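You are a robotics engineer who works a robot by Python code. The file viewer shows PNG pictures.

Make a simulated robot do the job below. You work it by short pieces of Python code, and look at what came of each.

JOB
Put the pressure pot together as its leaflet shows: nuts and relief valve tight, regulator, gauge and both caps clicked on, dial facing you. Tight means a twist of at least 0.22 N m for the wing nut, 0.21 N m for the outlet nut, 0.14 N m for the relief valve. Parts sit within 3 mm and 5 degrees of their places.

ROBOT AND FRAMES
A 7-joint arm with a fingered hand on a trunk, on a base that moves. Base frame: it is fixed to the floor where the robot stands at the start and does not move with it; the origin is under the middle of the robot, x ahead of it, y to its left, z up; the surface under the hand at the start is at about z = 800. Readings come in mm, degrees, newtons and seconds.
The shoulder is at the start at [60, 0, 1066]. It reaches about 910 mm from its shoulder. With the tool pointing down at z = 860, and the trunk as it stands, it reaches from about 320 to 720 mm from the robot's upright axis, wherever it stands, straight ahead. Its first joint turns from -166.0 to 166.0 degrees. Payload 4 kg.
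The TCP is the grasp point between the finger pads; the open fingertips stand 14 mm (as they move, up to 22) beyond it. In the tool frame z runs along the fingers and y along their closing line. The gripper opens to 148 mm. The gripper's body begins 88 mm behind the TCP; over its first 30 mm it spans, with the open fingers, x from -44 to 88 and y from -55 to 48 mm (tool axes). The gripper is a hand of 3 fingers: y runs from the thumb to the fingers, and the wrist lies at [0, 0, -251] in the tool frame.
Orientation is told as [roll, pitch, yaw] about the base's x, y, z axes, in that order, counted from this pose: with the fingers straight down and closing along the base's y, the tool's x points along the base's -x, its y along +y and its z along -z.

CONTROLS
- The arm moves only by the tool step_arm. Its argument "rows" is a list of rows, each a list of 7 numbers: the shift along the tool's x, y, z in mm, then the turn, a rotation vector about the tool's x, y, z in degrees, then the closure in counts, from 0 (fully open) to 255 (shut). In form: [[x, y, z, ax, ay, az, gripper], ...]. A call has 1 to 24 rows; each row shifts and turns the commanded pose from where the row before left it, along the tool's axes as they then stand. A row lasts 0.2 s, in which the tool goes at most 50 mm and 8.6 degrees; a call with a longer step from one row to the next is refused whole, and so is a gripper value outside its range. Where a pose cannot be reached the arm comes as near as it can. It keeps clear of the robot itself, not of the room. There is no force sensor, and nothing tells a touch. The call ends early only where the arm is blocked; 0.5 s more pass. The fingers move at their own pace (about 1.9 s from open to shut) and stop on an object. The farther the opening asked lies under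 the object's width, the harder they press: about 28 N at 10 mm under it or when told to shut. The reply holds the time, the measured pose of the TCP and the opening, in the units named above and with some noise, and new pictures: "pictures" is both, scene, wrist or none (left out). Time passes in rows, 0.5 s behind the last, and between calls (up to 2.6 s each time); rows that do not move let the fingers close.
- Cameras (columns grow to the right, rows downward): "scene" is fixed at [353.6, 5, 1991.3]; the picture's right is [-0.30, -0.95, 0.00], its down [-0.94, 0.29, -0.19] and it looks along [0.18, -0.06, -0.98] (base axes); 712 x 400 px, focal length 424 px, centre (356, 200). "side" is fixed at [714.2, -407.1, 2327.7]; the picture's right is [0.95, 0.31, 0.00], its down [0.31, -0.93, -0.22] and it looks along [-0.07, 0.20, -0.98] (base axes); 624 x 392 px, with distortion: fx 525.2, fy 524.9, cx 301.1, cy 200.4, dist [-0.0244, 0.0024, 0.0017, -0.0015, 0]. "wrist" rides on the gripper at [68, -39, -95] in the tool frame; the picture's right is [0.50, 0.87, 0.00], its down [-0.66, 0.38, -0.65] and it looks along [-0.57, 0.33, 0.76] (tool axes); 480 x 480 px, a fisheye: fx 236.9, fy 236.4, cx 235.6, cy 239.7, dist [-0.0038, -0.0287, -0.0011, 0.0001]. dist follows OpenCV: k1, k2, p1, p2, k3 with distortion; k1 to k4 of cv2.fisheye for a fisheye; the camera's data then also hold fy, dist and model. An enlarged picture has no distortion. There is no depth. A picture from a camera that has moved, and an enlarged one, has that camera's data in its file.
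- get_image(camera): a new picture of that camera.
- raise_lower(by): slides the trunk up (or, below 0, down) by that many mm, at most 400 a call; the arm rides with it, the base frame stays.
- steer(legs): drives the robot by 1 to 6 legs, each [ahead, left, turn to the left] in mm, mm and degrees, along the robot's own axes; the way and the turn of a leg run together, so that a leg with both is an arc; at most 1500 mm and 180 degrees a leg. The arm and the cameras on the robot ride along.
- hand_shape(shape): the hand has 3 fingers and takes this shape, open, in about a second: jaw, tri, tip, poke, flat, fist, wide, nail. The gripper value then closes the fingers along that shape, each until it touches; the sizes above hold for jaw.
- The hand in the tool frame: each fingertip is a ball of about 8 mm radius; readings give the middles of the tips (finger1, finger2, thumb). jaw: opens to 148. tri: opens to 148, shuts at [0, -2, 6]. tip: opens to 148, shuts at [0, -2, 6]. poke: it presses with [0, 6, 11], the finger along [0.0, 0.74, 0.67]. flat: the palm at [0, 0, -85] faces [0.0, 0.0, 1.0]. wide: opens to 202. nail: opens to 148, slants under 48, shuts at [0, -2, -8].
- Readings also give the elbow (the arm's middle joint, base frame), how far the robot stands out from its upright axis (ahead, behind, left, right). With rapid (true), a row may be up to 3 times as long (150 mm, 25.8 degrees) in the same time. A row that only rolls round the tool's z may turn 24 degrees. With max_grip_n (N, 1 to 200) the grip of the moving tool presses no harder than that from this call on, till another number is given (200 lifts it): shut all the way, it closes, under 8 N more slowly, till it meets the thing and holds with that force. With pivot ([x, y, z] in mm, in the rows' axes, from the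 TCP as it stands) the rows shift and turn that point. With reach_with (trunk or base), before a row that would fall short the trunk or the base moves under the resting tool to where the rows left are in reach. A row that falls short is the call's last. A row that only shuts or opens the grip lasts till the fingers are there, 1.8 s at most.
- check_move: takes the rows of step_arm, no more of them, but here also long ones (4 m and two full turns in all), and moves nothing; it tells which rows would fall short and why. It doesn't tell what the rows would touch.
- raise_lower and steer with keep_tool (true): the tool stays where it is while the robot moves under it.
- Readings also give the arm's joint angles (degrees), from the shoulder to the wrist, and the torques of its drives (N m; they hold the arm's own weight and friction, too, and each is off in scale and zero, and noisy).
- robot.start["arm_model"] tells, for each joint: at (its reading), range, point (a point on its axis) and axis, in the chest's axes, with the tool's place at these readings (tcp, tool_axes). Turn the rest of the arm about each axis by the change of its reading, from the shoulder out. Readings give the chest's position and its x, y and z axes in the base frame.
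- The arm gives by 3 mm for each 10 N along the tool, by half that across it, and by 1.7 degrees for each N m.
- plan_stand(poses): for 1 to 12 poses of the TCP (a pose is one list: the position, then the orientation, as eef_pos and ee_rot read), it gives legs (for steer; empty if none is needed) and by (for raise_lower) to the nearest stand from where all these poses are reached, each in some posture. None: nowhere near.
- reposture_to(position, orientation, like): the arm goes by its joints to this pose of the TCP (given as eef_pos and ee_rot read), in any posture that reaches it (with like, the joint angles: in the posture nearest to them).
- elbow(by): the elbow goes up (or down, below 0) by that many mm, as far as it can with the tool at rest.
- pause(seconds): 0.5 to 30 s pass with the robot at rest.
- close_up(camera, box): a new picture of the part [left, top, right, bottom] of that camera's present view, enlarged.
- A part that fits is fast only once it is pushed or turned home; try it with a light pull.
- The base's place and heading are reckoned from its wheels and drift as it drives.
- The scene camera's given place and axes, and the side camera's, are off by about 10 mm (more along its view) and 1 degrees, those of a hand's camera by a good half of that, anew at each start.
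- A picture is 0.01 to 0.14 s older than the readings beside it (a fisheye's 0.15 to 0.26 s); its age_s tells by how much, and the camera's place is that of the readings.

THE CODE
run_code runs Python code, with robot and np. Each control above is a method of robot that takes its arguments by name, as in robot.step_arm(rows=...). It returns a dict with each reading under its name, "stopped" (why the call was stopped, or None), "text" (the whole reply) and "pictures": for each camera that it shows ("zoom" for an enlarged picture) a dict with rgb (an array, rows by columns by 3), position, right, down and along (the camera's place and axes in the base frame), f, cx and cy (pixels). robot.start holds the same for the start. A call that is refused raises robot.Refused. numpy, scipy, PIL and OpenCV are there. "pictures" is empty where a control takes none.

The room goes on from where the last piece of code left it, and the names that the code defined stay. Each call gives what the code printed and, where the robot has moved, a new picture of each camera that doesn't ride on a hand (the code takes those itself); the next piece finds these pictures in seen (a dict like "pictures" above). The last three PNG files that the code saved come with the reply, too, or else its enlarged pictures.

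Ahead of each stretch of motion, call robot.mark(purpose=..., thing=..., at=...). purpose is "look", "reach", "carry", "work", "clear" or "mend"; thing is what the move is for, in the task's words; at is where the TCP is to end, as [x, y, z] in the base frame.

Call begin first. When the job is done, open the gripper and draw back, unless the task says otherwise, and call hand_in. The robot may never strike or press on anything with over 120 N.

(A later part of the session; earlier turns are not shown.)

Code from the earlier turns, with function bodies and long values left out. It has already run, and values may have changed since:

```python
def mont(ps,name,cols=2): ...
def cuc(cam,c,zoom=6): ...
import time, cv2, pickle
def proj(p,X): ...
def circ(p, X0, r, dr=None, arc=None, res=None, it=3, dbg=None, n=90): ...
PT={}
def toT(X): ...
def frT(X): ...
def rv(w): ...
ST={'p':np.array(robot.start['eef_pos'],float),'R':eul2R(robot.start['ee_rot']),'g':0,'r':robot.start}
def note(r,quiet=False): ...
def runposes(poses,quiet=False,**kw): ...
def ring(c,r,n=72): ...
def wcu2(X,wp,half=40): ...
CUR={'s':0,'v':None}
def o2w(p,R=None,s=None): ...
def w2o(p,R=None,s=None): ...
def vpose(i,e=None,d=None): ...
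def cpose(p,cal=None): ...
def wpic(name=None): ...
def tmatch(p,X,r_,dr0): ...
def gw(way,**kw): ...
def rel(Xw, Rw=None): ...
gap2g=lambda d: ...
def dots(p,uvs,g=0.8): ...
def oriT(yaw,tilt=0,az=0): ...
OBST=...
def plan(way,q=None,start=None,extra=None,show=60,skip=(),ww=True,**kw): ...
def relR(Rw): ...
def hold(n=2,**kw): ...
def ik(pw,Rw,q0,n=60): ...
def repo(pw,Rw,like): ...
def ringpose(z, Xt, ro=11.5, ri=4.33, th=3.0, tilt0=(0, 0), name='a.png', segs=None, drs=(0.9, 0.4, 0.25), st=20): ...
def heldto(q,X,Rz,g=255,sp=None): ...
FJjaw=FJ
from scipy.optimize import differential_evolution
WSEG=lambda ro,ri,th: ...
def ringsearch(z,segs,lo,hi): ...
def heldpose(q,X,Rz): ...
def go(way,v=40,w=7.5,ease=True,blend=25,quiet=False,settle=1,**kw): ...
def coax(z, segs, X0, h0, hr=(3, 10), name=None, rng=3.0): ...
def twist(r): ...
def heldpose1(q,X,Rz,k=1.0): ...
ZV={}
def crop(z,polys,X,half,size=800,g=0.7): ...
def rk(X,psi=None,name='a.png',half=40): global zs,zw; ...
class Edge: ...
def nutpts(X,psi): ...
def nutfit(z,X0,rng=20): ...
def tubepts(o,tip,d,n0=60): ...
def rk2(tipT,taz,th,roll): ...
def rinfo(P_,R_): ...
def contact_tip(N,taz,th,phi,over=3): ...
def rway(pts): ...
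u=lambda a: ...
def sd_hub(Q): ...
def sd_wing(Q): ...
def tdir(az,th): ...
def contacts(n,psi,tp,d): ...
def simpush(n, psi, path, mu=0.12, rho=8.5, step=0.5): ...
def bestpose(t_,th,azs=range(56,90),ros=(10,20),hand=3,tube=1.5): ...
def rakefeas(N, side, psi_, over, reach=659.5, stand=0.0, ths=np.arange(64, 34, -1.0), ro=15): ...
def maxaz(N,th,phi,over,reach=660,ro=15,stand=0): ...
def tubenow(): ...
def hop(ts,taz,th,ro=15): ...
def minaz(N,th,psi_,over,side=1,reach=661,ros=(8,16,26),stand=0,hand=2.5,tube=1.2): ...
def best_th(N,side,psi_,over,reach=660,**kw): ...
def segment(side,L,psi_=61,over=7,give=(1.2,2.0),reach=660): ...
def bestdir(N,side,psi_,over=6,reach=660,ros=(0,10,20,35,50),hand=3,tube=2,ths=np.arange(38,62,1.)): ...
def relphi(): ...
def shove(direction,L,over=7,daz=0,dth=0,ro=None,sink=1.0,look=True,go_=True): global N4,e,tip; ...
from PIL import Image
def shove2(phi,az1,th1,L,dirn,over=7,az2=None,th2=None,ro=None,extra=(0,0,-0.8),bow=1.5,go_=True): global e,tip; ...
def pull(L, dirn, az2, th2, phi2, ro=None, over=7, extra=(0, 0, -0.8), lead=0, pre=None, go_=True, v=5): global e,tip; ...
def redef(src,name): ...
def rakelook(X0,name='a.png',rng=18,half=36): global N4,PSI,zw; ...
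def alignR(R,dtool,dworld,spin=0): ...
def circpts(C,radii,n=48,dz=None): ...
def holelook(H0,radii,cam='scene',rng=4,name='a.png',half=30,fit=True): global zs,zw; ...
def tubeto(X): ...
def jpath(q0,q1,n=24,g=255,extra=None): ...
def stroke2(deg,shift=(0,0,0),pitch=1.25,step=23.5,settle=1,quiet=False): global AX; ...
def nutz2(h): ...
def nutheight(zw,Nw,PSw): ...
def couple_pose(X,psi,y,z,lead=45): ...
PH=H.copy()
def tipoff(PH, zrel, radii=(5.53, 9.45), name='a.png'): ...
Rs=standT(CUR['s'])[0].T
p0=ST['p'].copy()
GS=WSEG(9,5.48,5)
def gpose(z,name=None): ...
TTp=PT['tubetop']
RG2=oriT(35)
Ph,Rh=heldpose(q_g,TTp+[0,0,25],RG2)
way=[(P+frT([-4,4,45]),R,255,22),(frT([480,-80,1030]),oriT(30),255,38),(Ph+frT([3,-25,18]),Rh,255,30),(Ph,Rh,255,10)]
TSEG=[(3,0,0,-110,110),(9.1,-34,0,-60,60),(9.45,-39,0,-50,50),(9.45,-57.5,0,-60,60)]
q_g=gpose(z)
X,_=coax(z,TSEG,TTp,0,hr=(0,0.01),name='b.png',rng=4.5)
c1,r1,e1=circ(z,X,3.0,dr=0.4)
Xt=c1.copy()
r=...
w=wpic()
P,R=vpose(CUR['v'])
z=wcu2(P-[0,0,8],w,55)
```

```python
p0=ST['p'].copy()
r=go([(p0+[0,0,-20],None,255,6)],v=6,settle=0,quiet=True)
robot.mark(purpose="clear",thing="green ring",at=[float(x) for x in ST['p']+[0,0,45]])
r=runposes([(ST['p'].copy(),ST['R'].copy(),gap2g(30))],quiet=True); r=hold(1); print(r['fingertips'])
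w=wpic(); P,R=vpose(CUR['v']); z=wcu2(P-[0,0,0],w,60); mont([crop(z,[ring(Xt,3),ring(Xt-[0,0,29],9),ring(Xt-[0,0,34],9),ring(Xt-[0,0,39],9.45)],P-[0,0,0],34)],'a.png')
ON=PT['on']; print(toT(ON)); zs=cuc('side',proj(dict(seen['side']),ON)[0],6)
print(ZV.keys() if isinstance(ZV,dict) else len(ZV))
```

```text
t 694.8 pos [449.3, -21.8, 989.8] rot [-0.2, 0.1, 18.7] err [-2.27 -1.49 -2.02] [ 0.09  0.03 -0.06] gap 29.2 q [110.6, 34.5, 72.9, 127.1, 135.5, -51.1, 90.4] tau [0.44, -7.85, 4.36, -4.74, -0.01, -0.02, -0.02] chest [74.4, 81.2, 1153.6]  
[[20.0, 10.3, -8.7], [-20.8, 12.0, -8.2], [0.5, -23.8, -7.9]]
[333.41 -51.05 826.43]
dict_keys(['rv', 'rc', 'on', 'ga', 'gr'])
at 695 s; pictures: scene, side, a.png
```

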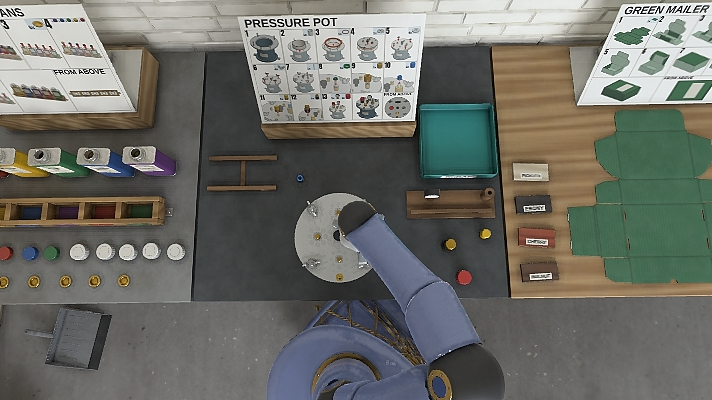

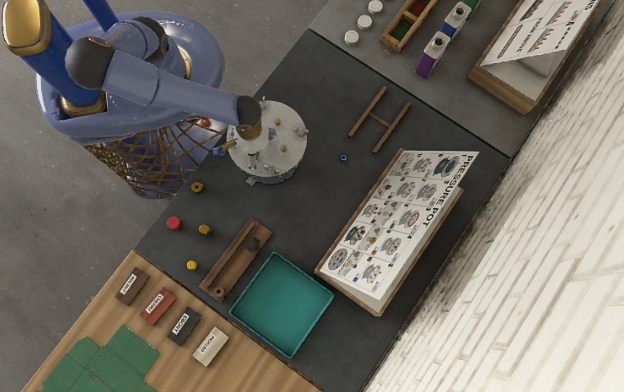

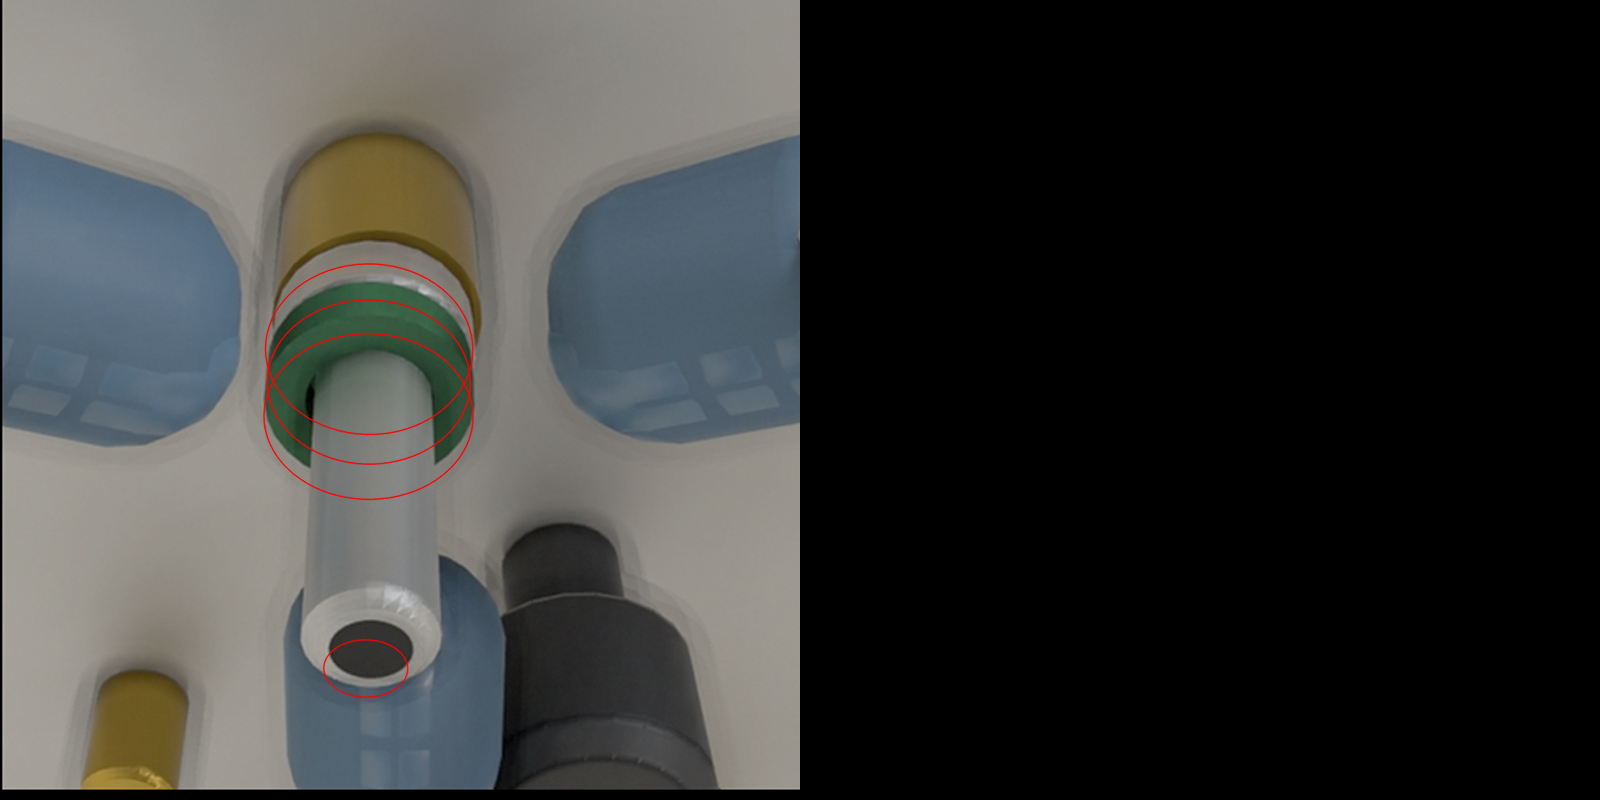

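```python
zc=cuc('scene',proj(dict(seen['scene']),ON)[0],6)
for z_ in (zs,zc):
    c_,rr,ee=circ(z_,tmatch(z_,ON,5.5,4),5.5,dr=0.9); print(toT(c_),rr,ee)
mont([crop(z_,[ring(ON,16),ring(ON,5.5)],ON,30) for z_ in (zs,ZV['on'])],'a.png')
print(OBST['pot'](toT(np.array([PT['K']+[0,0,5],PT['K']+[20,0,-5]]))))
q0,e=ik(frT([425,30,1042]),oriT(35),ST['r']['joint angles']); print(q0.round())
for yaw,z_ in ((20,110),(0,110),(20,80)):
    for like in ([85,25,0,135,0,25,-140],[100,25,20,135,-20,25,-140]):
        q1,e=ik(ON+[0,0,z_],oriT(yaw),like); print(yaw,z_,q1.round(),end=' '); jpath(q0,q1,g=gap2g(30))
```

```text
[333.41 -51.09 826.43] 5.467301498972988 0.0017186350635112991
[337.53 -51.35 826.43] 5.496572152856717 0.3536706361128819
[6.  7.5]
[133.  34.  86. 125. 139. -60.  75.]
20 110 [  87.   17.    2.  138.   -2.   25. -148.] dev 152 zmin 936 mid [529. -70. 989.] {'pot': (26.5, 'f1link', np.float64(0.79)), 'studs': (53.3, 'cam', np.float64(0.71)), 'reg': (103.5, 'thlink', np.float64(0.83)), 'tube': (39.8, 'f2link', np.float64(0.0))}
20 110 [ 103.   18.   20.  138.  -14.   26. -136.] dev 157 zmin 936 mid [ 544.  -66. 1012.] {'pot': (23.8, 'f1link', np.float64(0.79)), 'studs': (56.3, 'f1link', np.float64(0.83)), 'reg': (109.9, 'thlink', np.float64(0.88)), 'tube': (39.8, 'f2link', np.float64(0.0))}
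0 110 [  82.   17.   -2.  138.    2.   25. -131.] dev 150 zmin 935 mid [524. -70. 982.] {'pot': (28.2, 'f1link', np.float64(0.79)), 'gauge': (117.9, 'f2tip', np.float64(0.67)), 'studs': (50.4, 'cam', np.float64(0.75)), 'reg': (104.6, 'thlink', np.float64(0.83)), 'tube': (39.8, 'f2link', np.float64(0.0))}
0 110 [  98.   18.   15.  138.  -10.   25. -119.] dev 156 zmin 936 mid [ 540.  -67. 1006.] {'pot': (24.3, 'f1link', np.float64(0.83)), 'studs': (51.6, 'cam', np.float64(0.75)), 'reg': (111.8, 'thlink', np.float64(0.88)), 'tube': (39.8, 'f2link', np.float64(0.0))}
20 80 [  87.   23.    3.  138.   -3.   19. -147.] dev 150 zmin 906 mid [521. -74. 972.] {'table': (106.6, 'f1tip', np.float64(0.96)), 'pot': (21.2, 'f1link', np.float64(0.79)), 'gauge': (104.5, 'f2tip', np.float64(0.67)), 'studs': (46.9, 'cam', np.float64(0.71)), 'reg': (81.3, 'thlink', np.float64(0.83)), 'tube': (39.8, 'f2link', np.float64(0.0))}
20 80 [  99.   23.   16.  138.  -18.   20. -132.] dev 159 zmin 906 mid [539. -70. 994.] {'table': (108.2, 'f1tip', np.float64(0.96)), 'pot': (13.8, 'f1link', np.float64(0.79)), 'gauge': (112.3, 'f2tip', np.float64(0.71)), 'studs': (46.3, 'cam', np.float64(0.71)), 'reg': (86.9, 'thlink', np.float64(0.88)), 'tube': (39.8, 'f2link', np.float64(0.0))}
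at 695 s; pictures: a.png
```

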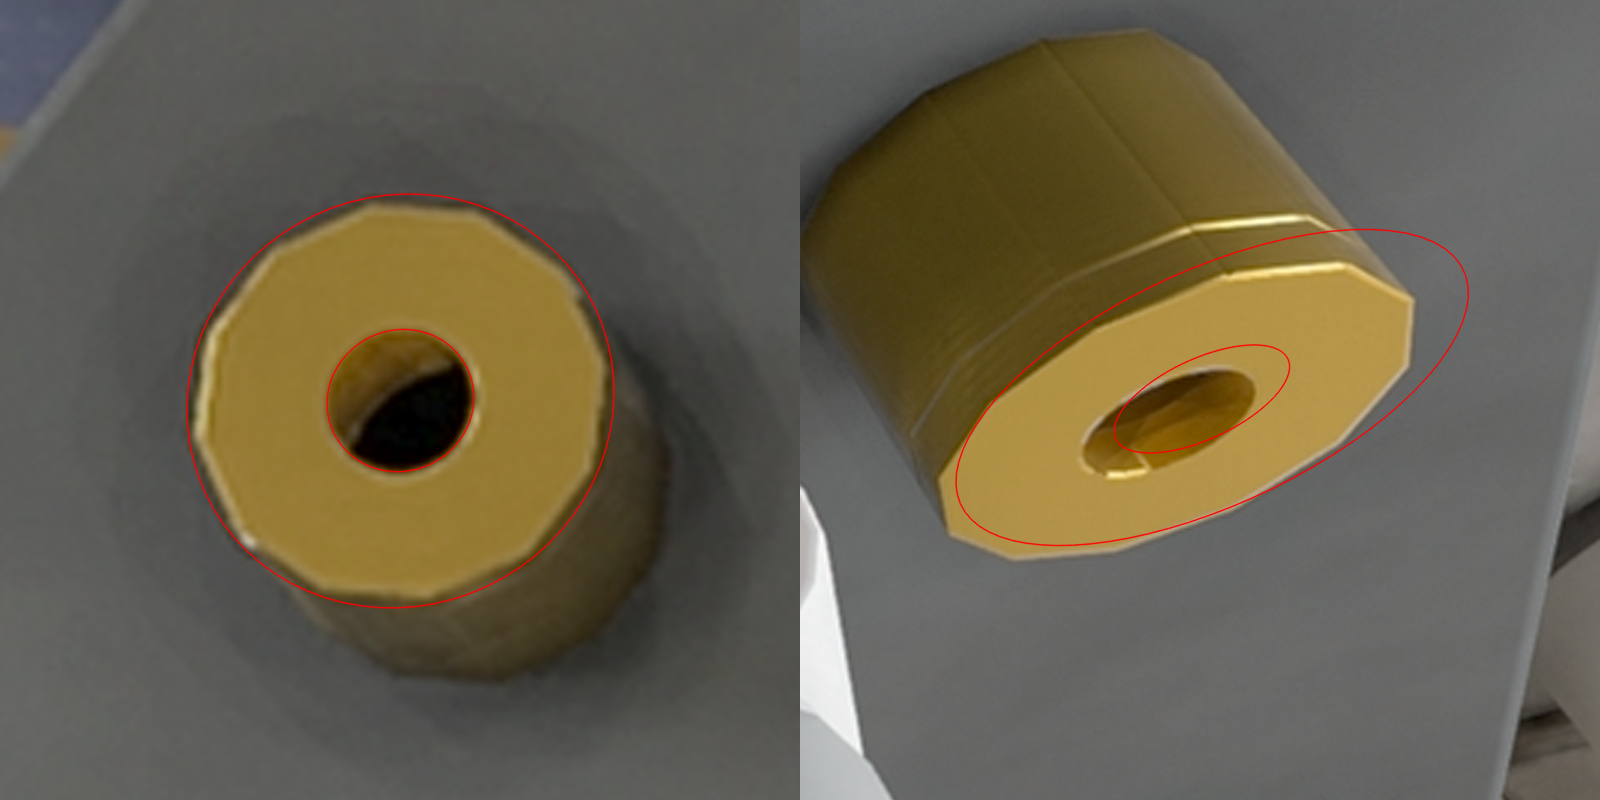

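```python
P,R=o2w(ST['p'],ST['R']); g30=gap2g(30); PS_=frT([400,-20,1030])
q0,e=ik(PS_,oriT(35),ST['r']['joint angles']); q1,e=ik(ON+[0,0,105],oriT(15),[85,20,0,138,0,25,-140]); print(q1.round()); jpath(q0,q1,g=g30)
way=[(P+[0,0,48],R,g30,16),(frT([435,60,1045]),oriT(35),g30,30),(PS_,oriT(35),g30,35)]
ps,Q=plan(way,v=30,blend=12)
robot.mark(purpose="reach",thing="outlet nut",at=[float(x) for x in w2o(ON-[0,0,2])])
r=gw(way,v=30,blend=12,settle=0); q0=np.array(r['joint angles']); jpath(q0,q1,g=g30)
```

```text
[  85.   18.    1.  138.   -1.   24. -143.]
dev 140 zmin 930 mid [504. -96. 974.] {'pot': (31.5, 'f1link', np.float64(0.79)), 'gauge': (116.3, 'f1tip', np.float64(0.62)), 'studs': (57.5, 'cam', np.float64(0.71)), 'reg': (95.9, 'thlink', np.float64(0.79)), 'tube': (58.5, 'cam', np.float64(0.62))}
rows 9 q end [138.  24.  75. 126. 150. -51.  56.] qmin [111.  24.  73. 124. 138. -55.  56.] qmax [138.  33.  79. 127. 150. -51.  89.] {'pot': (7.5, 'f2link', 0), 'studs': (27.0, 'f1link', 0), 'tube': (7.9, 'thtip', 0)}
t 697.1 pos [369.0, -131.2, 1028.9] rot [-0.1, -0.2, 18.4] err [-1.26 -0.96 -1.1 ] [-0.03 -0.22 -0.08] gap 29.2 q [142.1, 36.1, 85.4, 126.4, 136.7, -58.6, 68.4] tau [-0.02, -7.4, 5.03, -5.69, 0.07, -0.04, -0.08] chest [74.3, 81.2, 1154.0]  
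dev 139 zmin 930 mid [502. -96. 974.] {'pot': (31.7, 'f1link', np.float64(0.79)), 'gauge': (117.1, 'f1tip', np.float64(0.62)), 'studs': (57.5, 'cam', np.float64(0.71)), 'reg': (96.5, 'thlink', np.float64(0.79)), 'tube': (58.6, 'cam', np.float64(0.62))}
at 697 s; pictures: scene, side
```

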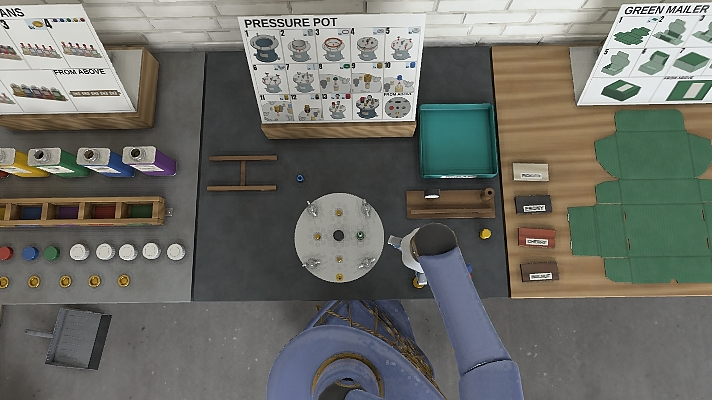

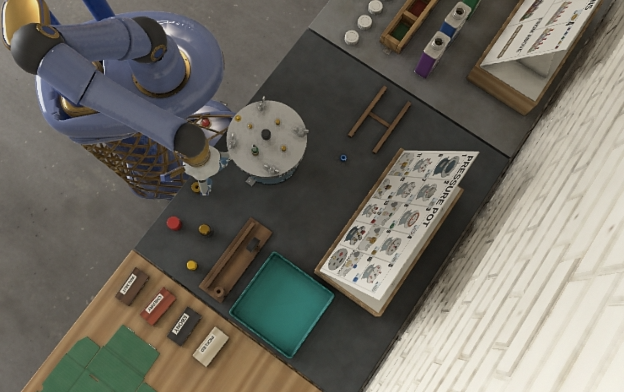

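```python
try:
    r=repo(ON+[0,0,105],oriT(15),q1); ok=True
except robot.Refused as ex: print(ex); ok=False
if ok:
    r=robot.hand_shape(shape='jaw'); ST['g']=0; note(r); FJ=FJjaw; print(r['trunk travel left (down, up)'])
```

```text
t 701.0 pos [296.5, -141.0, 932.0] rot [0.3, 0.0, -1.4] err [-1.09  0.08  0.57] [ 0.3  -0.01  0.12] gap 29.2 q [86.0, 18.0, 1.7, 138.0, -0.9, 24.3, -143.8] tau [-0.17, -8.12, -0.34, -4.24, -0.11, 0.11, -0.02] chest [74.3, 81.0, 1154.0]  
t 701.9 pos [296.7, -141.0, 932.0] rot [0.3, 0.0, -1.5] err [-0.89  0.08  0.57] [ 0.3  -0.01  0.02] gap 140.8 q [85.9, 18.0, 1.7, 137.9, -0.9, 24.3, -143.5] tau [0.41, -8.64, -0.07, -3.99, 0.02, -0.01, -0.02] chest [74.4, 81.2, 1154.0]  
[-588.0, 2.0]
at 702 s; pictures: scene, side
```

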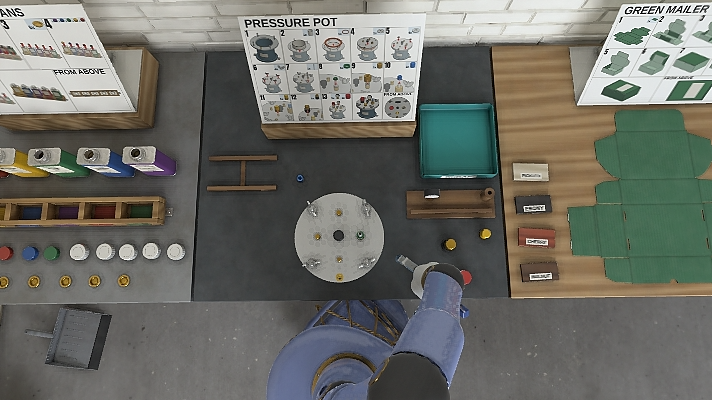

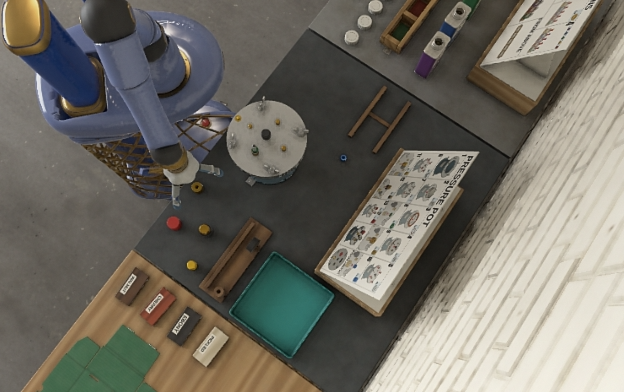

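```python
g44=gap2g(44); RO_=oriT(15)
way=[(ON+[0,0,55],RO_,gap2g(60),9),(ON+[0,0,24],RO_,g44,10)]
ps,Q=plan(way+[(ON+[0,0,-2],RO_,g44,10)],v=10,blend=5); print(gw(way+[(ON+[0,0,-2],RO_,g44,10)],check=True))
r=gw(way,v=10,blend=5,settle=2)
def polypts(C,rc,a0,n=12,m=5,arcs=None):
    V=np.array([frT(u(a0+360*i/n))*rc for i in range(n+1)]); f=(np.arange(m)+.5)/m; X=np.vstack([C+V[i]+(V[i+1]-V[i])*f[:,None] for i in range(n)]); T=np.vstack([np.tile((V[i+1]-V[i])/np.linalg.norm(V[i+1]-V[i]),(m,1)) for i in range(n)]); return X,T
def polyline(C,rc,a0,n=12): return [C+frT(u(a0+360*i/n))*rc for i in range(n+1)]
w=wpic(); z=wcu2(ON,w,45); o,_=cpose(z); c1,r1,e1=circ(z,tmatch(z,ON,5.48,5),5.48,dr=0.5); print(toT(c1-ON),r1,e1); E=Edge(z,1.0)
q=differential_evolution(lambda q:-E.sc(*polypts(c1+[q[0],q[1],0],q[2],q[3])),[(-.5,.5),(-.5,.5),(14.5,16.5),(0,30)],seed=1,popsize=25,polish=False).x; print(q)
mont([crop(z,[ring(c1,r1),polyline(c1+[q[0],q[1],0],q[2],q[3]),polyline(c1+[q[0],q[1],-28],q[2],q[3])],ON-[0,0,8],28)],'a.png')
```

```text
rows 13 q end [  84.   39.   -0.  136.    2.    5. -146.] qmin [  84.   19.   -1.  136.   -1.    5. -146.] qmax [  85.   39.    1.  138.    2.   23. -144.] {'table': (12.2, 'f1tip', 12), 'pot': (46.8, 'f2link', 0)}
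every row is in reach
fingertips at the last pose, as now bent (base frame): [[228.0, -98.0, 818.0], [370.0, -102.0, 818.0], [295.0, -223.0, 819.0]]
t 705.0 pos [297.9, -141.7, 849.8] rot [0.3, 0.0, -1.5] err [ 0.31 -0.62 -0.63] [ 0.3  -0.01  0.02] gap 43.7 q [85.3, 33.5, 1.0, 137.2, -2.4, 9.5, -142.2] tau [0.26, -10.38, 0.03, -2.16, -0.01, -0.05, -0.03] chest [74.4, 81.2, 1154.0]  
[0.9  0.37 0.  ] 5.52882767614277 0.018120373197664696
[-0.01 -0.08 15.53 15.81]
at 705 s; pictures: scene, side, a.png
```

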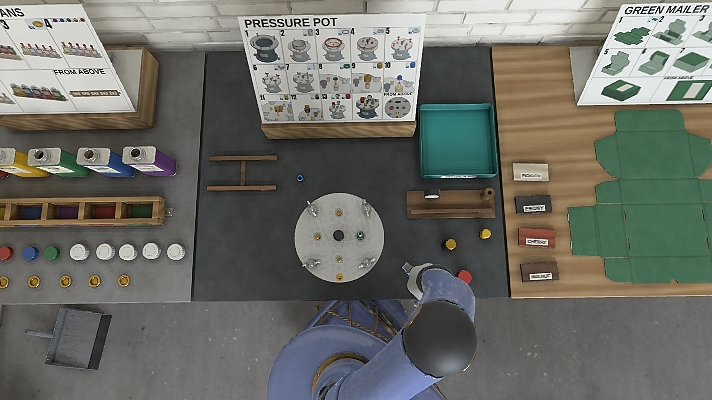

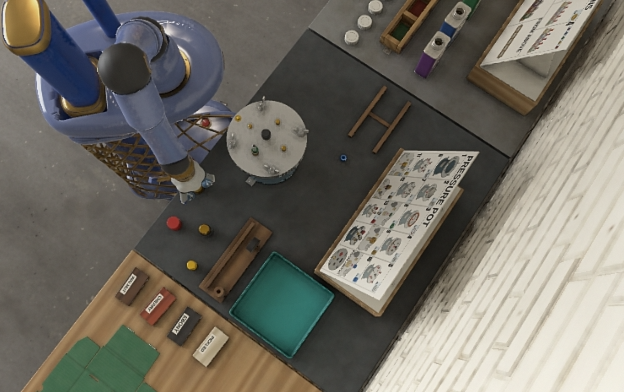

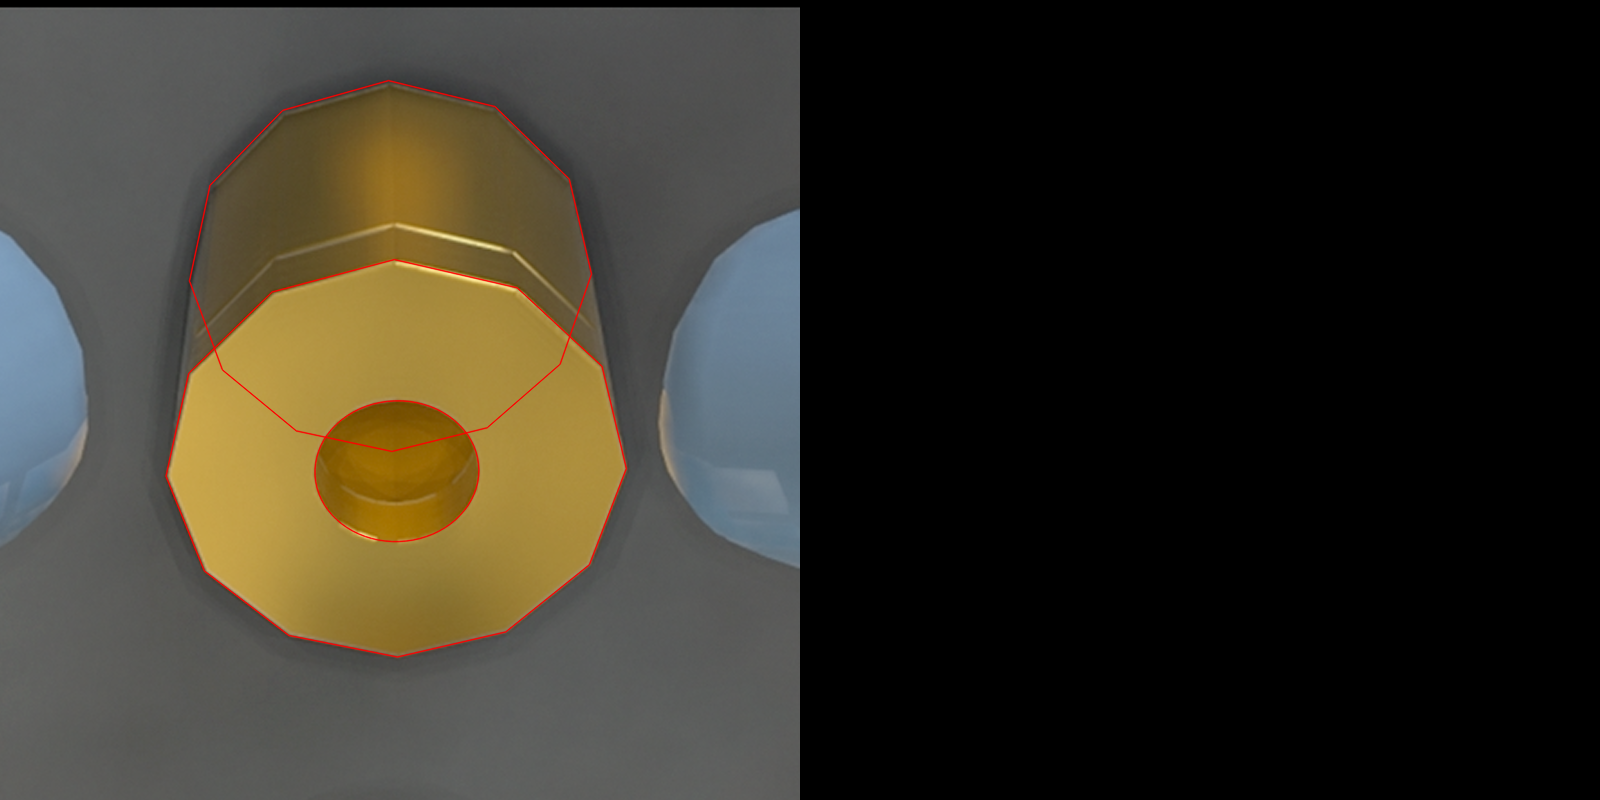

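```python
ONv=c1.copy(); RO_=oriT(30.8); Rr=relR(RO_)
r=go([(rel(ONv+[0,0,10]),Rr,g44,8),(rel(ONv+[0,0,-3]),Rr,g44,7)],v=8,blend=2,settle=1)
r=runposes([(ST['p'].copy(),ST['R'].copy(),255)],max_grip_n=12); print(r['fingertips'])
robot.mark(purpose="carry",thing="outlet nut",at=[float(x) for x in w2o(PH+[0,0,15])])
p0=ST['p'].copy(); r=go([(p0+[0,0,14],None,255,7),(p0+[0,0,40],None,255,14)],v=10,blend=2,settle=2)
def opose(z,name=None,q0=None):
    # pose of the held outlet nut in the tool frame: top centre, two tilts, spin
    P,R=vpose(z['view']); E=Edge(z,1.0); t=np.linspace(0,2*np.pi,40,endpoint=False); Uc=np.stack([np.cos(t),np.sin(t),0*t],1); Tc=np.stack([-np.sin(t),np.cos(t),0*t],1)
    def edges(k0,k1,d):
        X=[];T=[]
        for k in range(k0,k1):
            a,b=[15.53*np.array([np.cos(x),np.sin(x),0]) for x in np.radians([-45+30*k,-15+30*k])]
            for f in (.1,.3,.5,.7,.9): X.append(a+(b-a)*f+[0,0,d]); T.append((b-a)/np.linalg.norm(b-a))
        return np.array(X),np.array(T)
    parts=[(5.53*Uc,Tc),edges(-1,2,0),edges(3,6,0),edges(7,10,0),edges(0,1,27.8),edges(0,1,27.8),edges(0,1,27.8),edges(0,1,5)]; X0=np.vstack([p_[0] for p_ in parts]); T0=np.vstack([p_[1] for p_ in parts])
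    def pts(q): M=R@rv([q[3],q[4],0])@rv([0,0,q[5]]); return P+R@q[:3]+X0@M.T,T0@M.T
    q=min((differential_evolution(lambda q:-E.sc(*pts(q)),[(-4,4),(-4,4),(-9,3),(-6,6),(-6,6),(-16,16)],seed=s,popsize=30,maxiter=120,tol=2e-4,polish=False) for s in (1,2)),key=lambda s:s.fun).x
    if name: Image.fromarray(cv2.resize(dots(z,[proj(z,pts(q)[0])]),(800,800),interpolation=cv2.INTER_CUBIC)).save(name)
    print('outlet nut in tool',q.round(2)); return q
w=wpic(); P,R=vpose(CUR['v']); z=wcu2(P-[0,0,6],w,55); q_o=opose(z,'a.png')
```

```text
t 706.6 pos [298.1, -140.5, 824.2] rot [-0.1, 0.1, 14.4] err [-0.15 -0.15  0.14] [0.18 0.06 0.14] gap 42.9 q [85.2, 38.6, 1.3, 136.4, -10.9, 5.0, -149.2] tau [0.69, -10.37, 0.21, -2.02, 0.05, -0.05, 0.0] chest [74.4, 81.2, 1154.0]  
t 708.1 pos [298.1, -140.6, 823.8] rot [-0.1, 0.1, 14.5] err [-0.15 -0.25 -0.26] [0.18 0.06 0.24] gap 24.5 q [85.2, 38.7, 1.3, 136.4, -10.9, 5.0, -149.2] tau [0.24, -11.13, -0.07, -1.96, 0.01, -0.02, 0.0] chest [74.4, 81.1, 1153.9]  
[[19.1, 10.4, 5.6], [-17.9, 9.6, 6.0], [-0.6, -19.5, 6.1]]
t 709.7 pos [296.8, -139.3, 863.1] rot [-0.1, 0.1, 14.5] err [-1.45  1.05 -0.96] [0.18 0.06 0.24] gap 25.7 q [87.6, 30.7, 3.9, 138.0, -11.0, 11.5, -149.3] tau [0.78, -9.63, 0.4, -2.93, 0.03, 0.02, -0.05] chest [74.4, 81.1, 1154.0]  
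outlet nut in tool [-0.32  0.96 -3.43  0.45 -0.47  0.5 ]
at 710 s; pictures: scene, side, a.png
```

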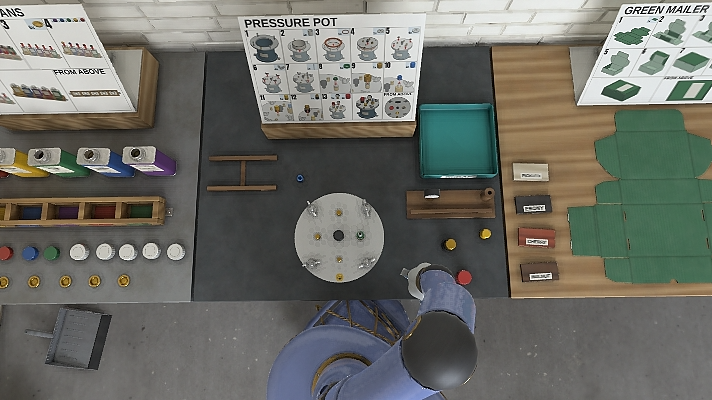

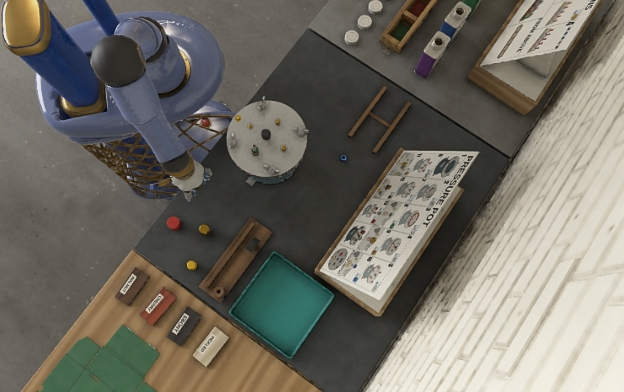

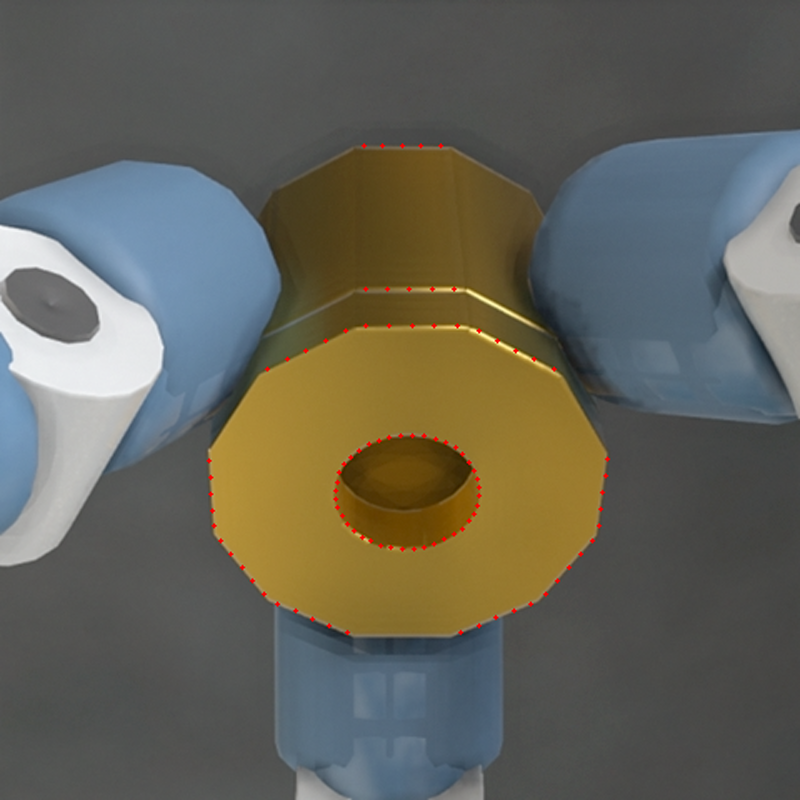

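```python
RO2=oriT(72); Ph,Rh=heldpose(q_o,TTp+[0,0,36],RO2); P,R=o2w(ST['p'],ST['R'])
HN=np.array([[0,0,10,16],[0,0,16,15]],float)
way=[(frT([350,-45,960]),oriT(36),255,32),(frT([400,10,1062]),oriT(52),255,35),(Ph+frT([-8,-18,14]),oriT(70),255,28),(Ph,Rh,255,8)]
ps,Q=plan(way,extra=HN,v=32,w=8,blend=20)
r=gw(way,v=32,w=8,blend=20,settle=2)
TSEG2=[(9,-29,0,-75,75),(9,-34,0,-55,55),(5.48,-29,0,-50,50),(9.45,-39,0,-50,50),(9.45,-57.5,0,-65,65)]
w=wpic(); P,R=vpose(CUR['v']); z=wcu2(P-[0,0,6],w,55); q_o=opose(z); z=wcu2(TTp-[0,0,32],w,32); X,_=coax(z,TSEG2,TTp,0,hr=(0,0.01),name='b.png',rng=4.5); print(toT(X-TTp), 'nut top - tube top',toT(P+R@q_o[:3]-X),'axis',np.degrees(toT((R@rv([q_o[3],q_o[4],0]))[:,2]))[:2])
```

```text
rows 14 q end [  68.    8.   19.  123.   -3.   50. -165.] qmin [  68.    3.    5.  123.  -11.   14. -166.] qmax [  92.   28.   20.  138.   -1.   52. -150.] {'table': (50.0, 'held', 0), 'pot': (40.0, 'held', 13), 'tube': (1.4, 'held', 13)}
t 713.0 pos [450.1, -23.5, 1051.2] rot [-0.2, -0.1, 55.2] err [-0.56  0.35 -0.17] [-0.03 -0.22 -0.28] gap 25.3 q [76.6, 8.1, 27.4, 123.0, -4.7, 49.8, -163.1] tau [0.79, -7.83, 0.42, -6.58, 0.09, -0.06, -0.06] chest [74.4, 81.2, 1154.0]  
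outlet nut in tool [-0.63  1.08 -2.93  0.   -0.79  0.49]
[ 0.72  1.7  -0.16] nut top - tube top [-1.39 -1.2  35.49] axis [0.47 0.78]
at 713 s; pictures: scene, side, b.png
```

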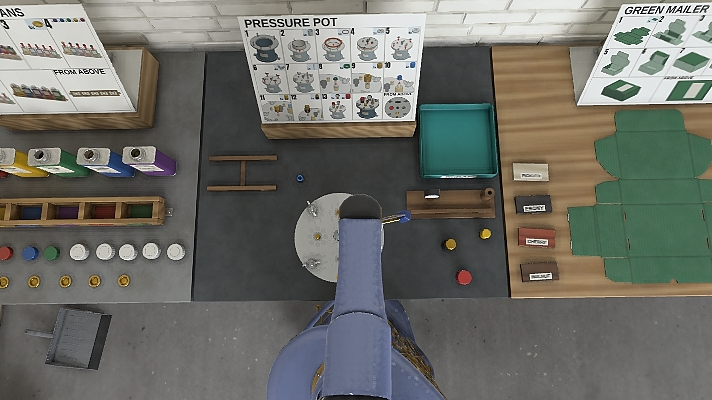

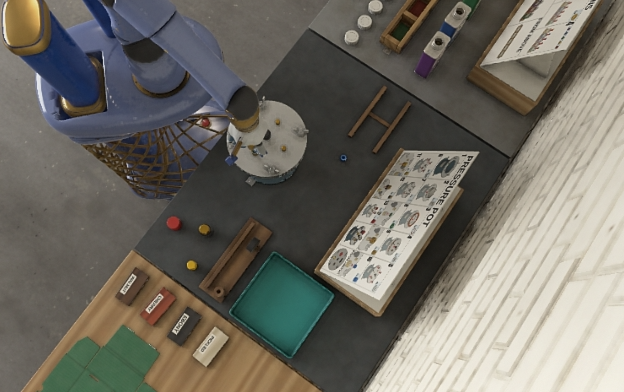

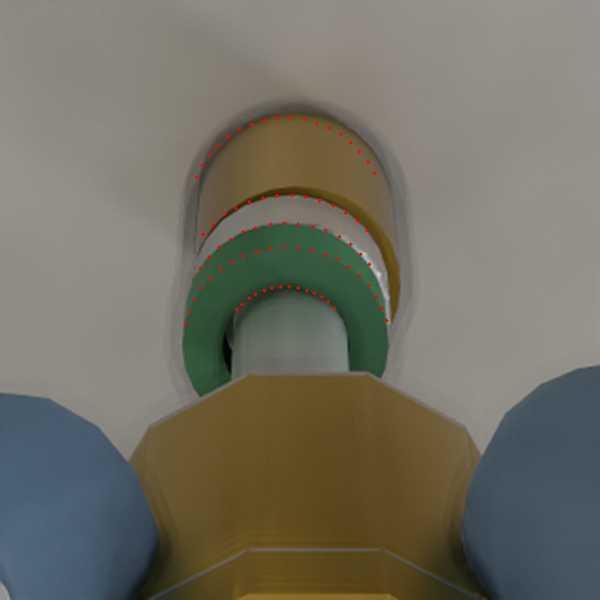

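```python
Xp=X+frT([-0.55,-0.4,0]); AX=rel(Xp)
def oto(dz,sp): Ph,Rh=heldpose1(q_o,Xp+[0,0,dz],RO2,0.7); return (rel(Ph),relR(Rh),255,sp)
W1=[oto(26,7),oto(8,7),oto(-8,4)]; W2=[oto(-14,3),oto(-21,3)]
r=go(W1,v=6,blend=1,settle=2); print(r['fingertips'],twist(r))
OS=[(3,0,0,0,355),(5.53,0,1,-110,110),(9.45,-57.5,0,-25,25)]
def olook(name='a.png'):
    w=wpic(); P,R=vpose(CUR['v']); z=wcu2(P-[0,0,6],w,62); q=opose(z); top=P+R@q[:3]; o,_=cpose(z); n=-(R@rv([q[3],q[4],0]))[:,2]
    # tube top on the nut's axis: how far it stands out
    E=Edge(z,1.0); s_=differential_evolution(lambda x:-E.sc(*circpts(top+n*x[0]+[x[1],x[2],0],[2.97])),[(2,28),(-.7,.7),(-.7,.7)],seed=1,popsize=30,polish=False).x
    print('tube stands out %.2f'%s_[0],s_[1:].round(2),'tilt',np.degrees(toT(n))[:2].round(1),'axis in cmd frame',rel(top).round(2))
    mont([crop(z,[ring(top,5.53),ring(top+n*s_[0]+[s_[1],s_[2],0],3),ring(top+n*(s_[0]-57.5),9.45)],P-[0,0,6],40)],name); return s_[0],top,q
ho,top,q_=olook()
```

```text
t 715.3 pos [451.7, -22.4, 1007.3] rot [0.2, 0.4, 55.8] err [ 0.03  0.94 -0.58] [ 0.21 -0.14  0.04] gap 25.3 q [74.2, 13.8, 26.2, 125.3, -9.5, 43.0, -158.9] tau [0.37, -8.8, 0.8, -5.91, 0.04, 0.04, -0.03] chest [74.4, 81.2, 1154.0]  
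[[18.2, 10.0, 5.5], [-17.0, 9.6, 5.9], [0.0, -19.6, 4.9]] (np.float64(-0.010132187707835744), array([-0.08,  0.27]))
outlet nut in tool [-0.34  0.91 -3.23  0.66 -0.32  0.45]
tube stands out 7.75 [0.01 0.47] tilt [-0.4  0.2] axis in cmd frame [ 451.14  -22.53 1011.11]
at 715 s; pictures: scene, side, a.png
```

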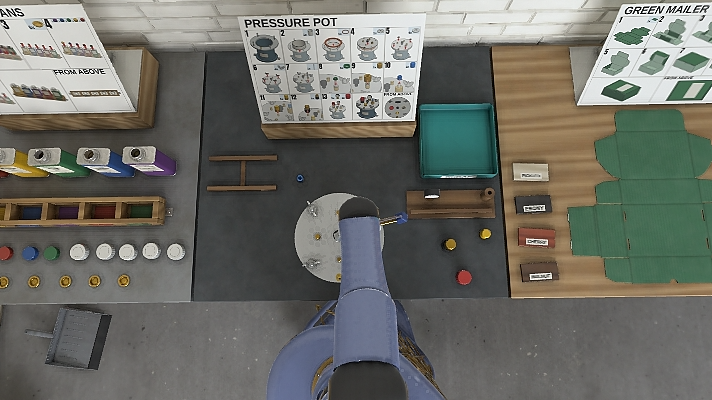

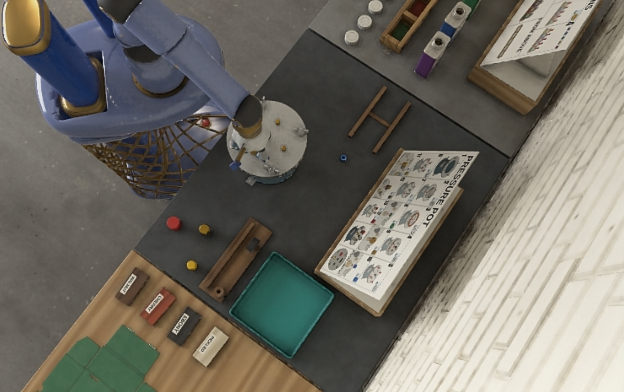

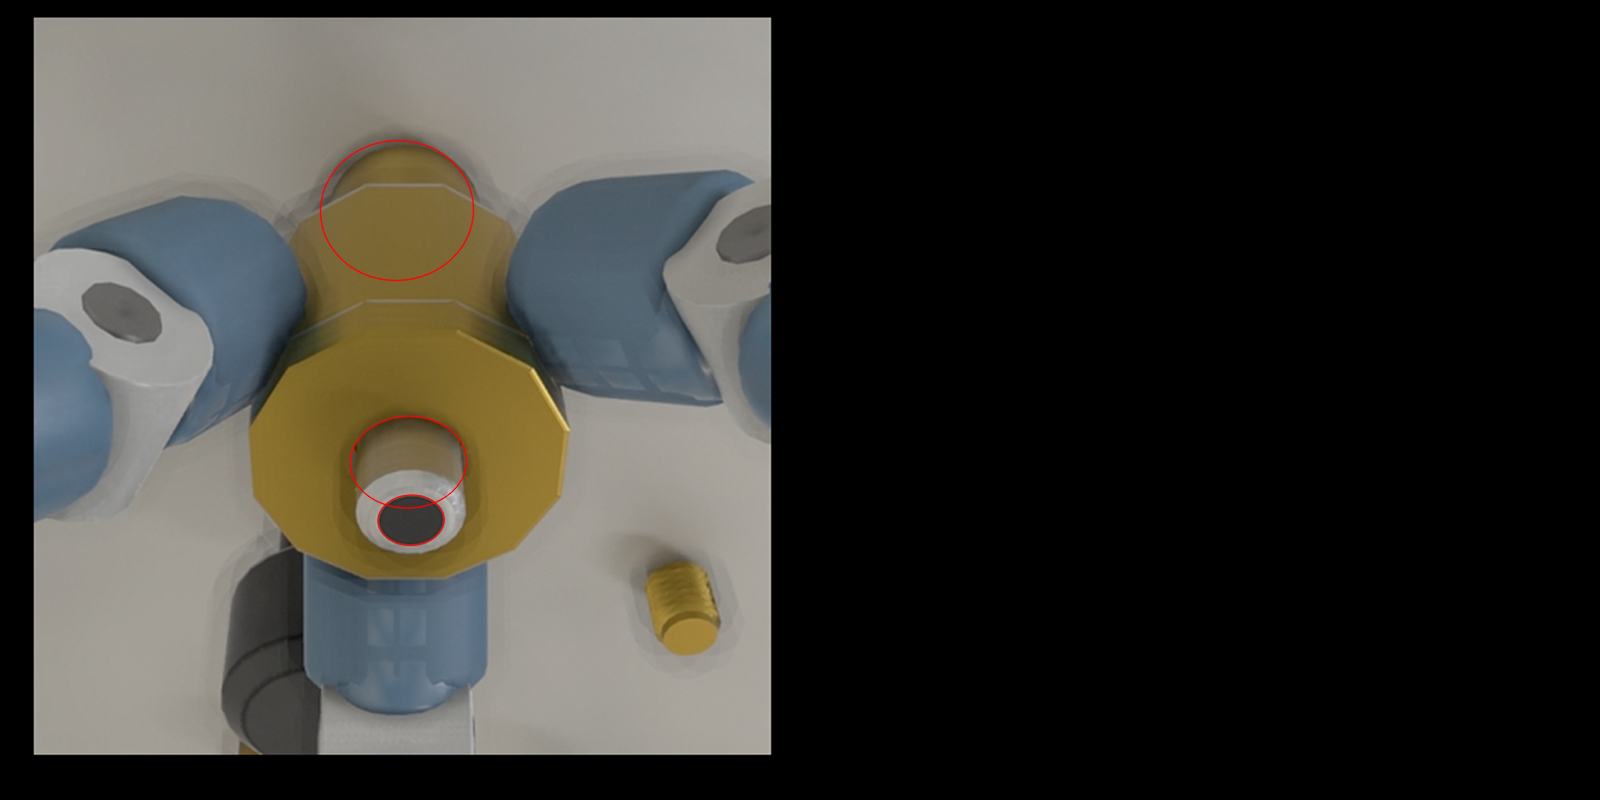

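```python
p0=ST['p'].copy(); sh=Rs@frT([-0.3,0.2,0])
r=go([(p0+sh+[0,0,-3],None,255,2),(p0+sh+[0,0,-13],None,255,3)],v=3,blend=0.5,settle=2); print(r['fingertips'],twist(r))
ho,top,q_=olook()
```

```text
t 717.0 pos [452.2, -23.7, 995.3] rot [0.1, 0.4, 55.8] err [ 0.76 -0.64  0.42] [ 0.15 -0.23  0.04] gap 24.4 q [73.6, 15.2, 25.6, 126.2, -10.6, 40.8, -157.9] tau [0.61, -7.46, 0.35, -3.78, 0.0, 0.53, -0.03] chest [74.5, 81.2, 1154.0]  
[[15.6, 9.7, 5.0], [-15.9, 9.3, 5.0], [0.3, -16.9, 4.4]] (np.float64(-0.00758648306977664), array([-1.93,  0.46]))
outlet nut in tool [-0.44  1.15 -3.    0.18 -0.3   0.29]
tube stands out 19.73 [ 0.25 -0.08] tilt [-0.   0.1] axis in cmd frame [450.76 -22.04 997.88]
at 717 s; pictures: scene, side, a.png
```

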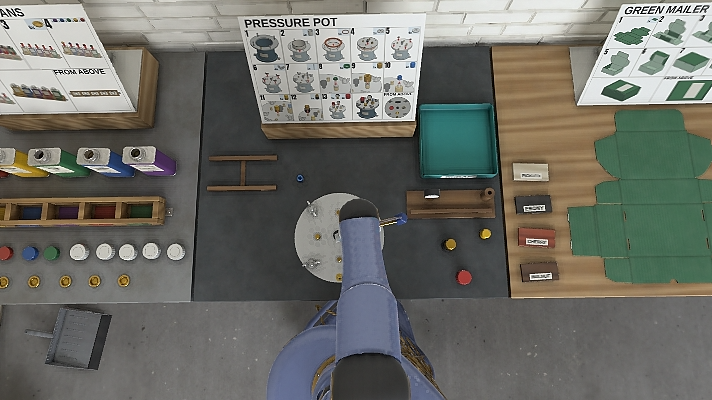

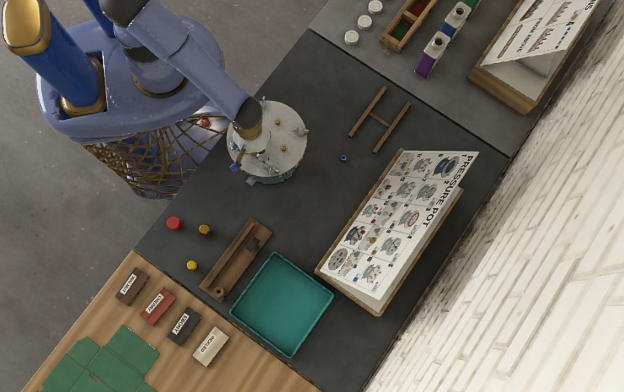

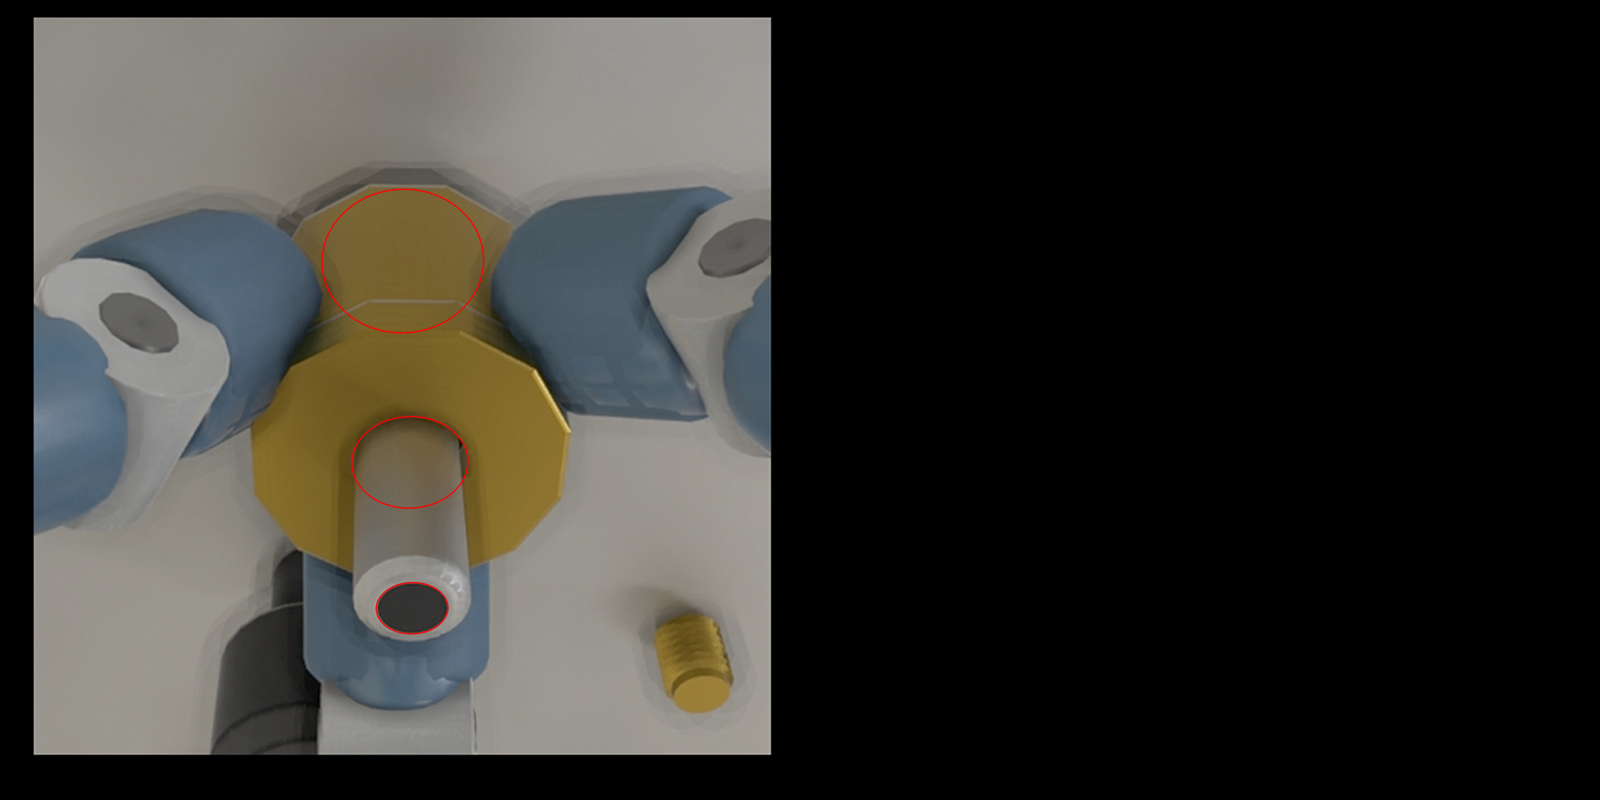

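```python
AX=np.array([450.9,-22.1,997.]); robot.mark(purpose="work",thing="outlet nut",at=[float(x) for x in ST['p']])
r=stroke2(330,shift=np.array([0.2,0,0]),pitch=1.3,settle=2); print(twist(r),r['fingertips'])
ho,top,q_=olook()
```

```text
t 720.7 pos [451.0, -22.9, 995.6] rot [0.5, 0.7, 85.5] err [-1.05 -0.24  1.91] [-0.02  0.3  -0.27] gap 23.7 q [19.3, 16.7, -34.4, 126.1, 13.0, 41.0, 150.5] tau [-0.01, -6.34, -1.0, -4.18, 0.17, -0.09, 0.02] chest [72.8, 81.7, 1153.1]  
(np.float64(0.03983366071955823), array([0.73, 0.47])) [[17.2, 7.4, 4.9], [-14.5, 8.5, 4.8], [-0.6, -15.1, 4.6]]
outlet nut in tool [-0.13  1.65 -2.63  1.01 -0.82 -2.29]
tube stands out 21.46 [ 0.55 -0.38] tilt [-0.5 -0.2] axis in cmd frame [450.44 -22.37 996.33]
at 721 s; pictures: scene, side, a.png
```

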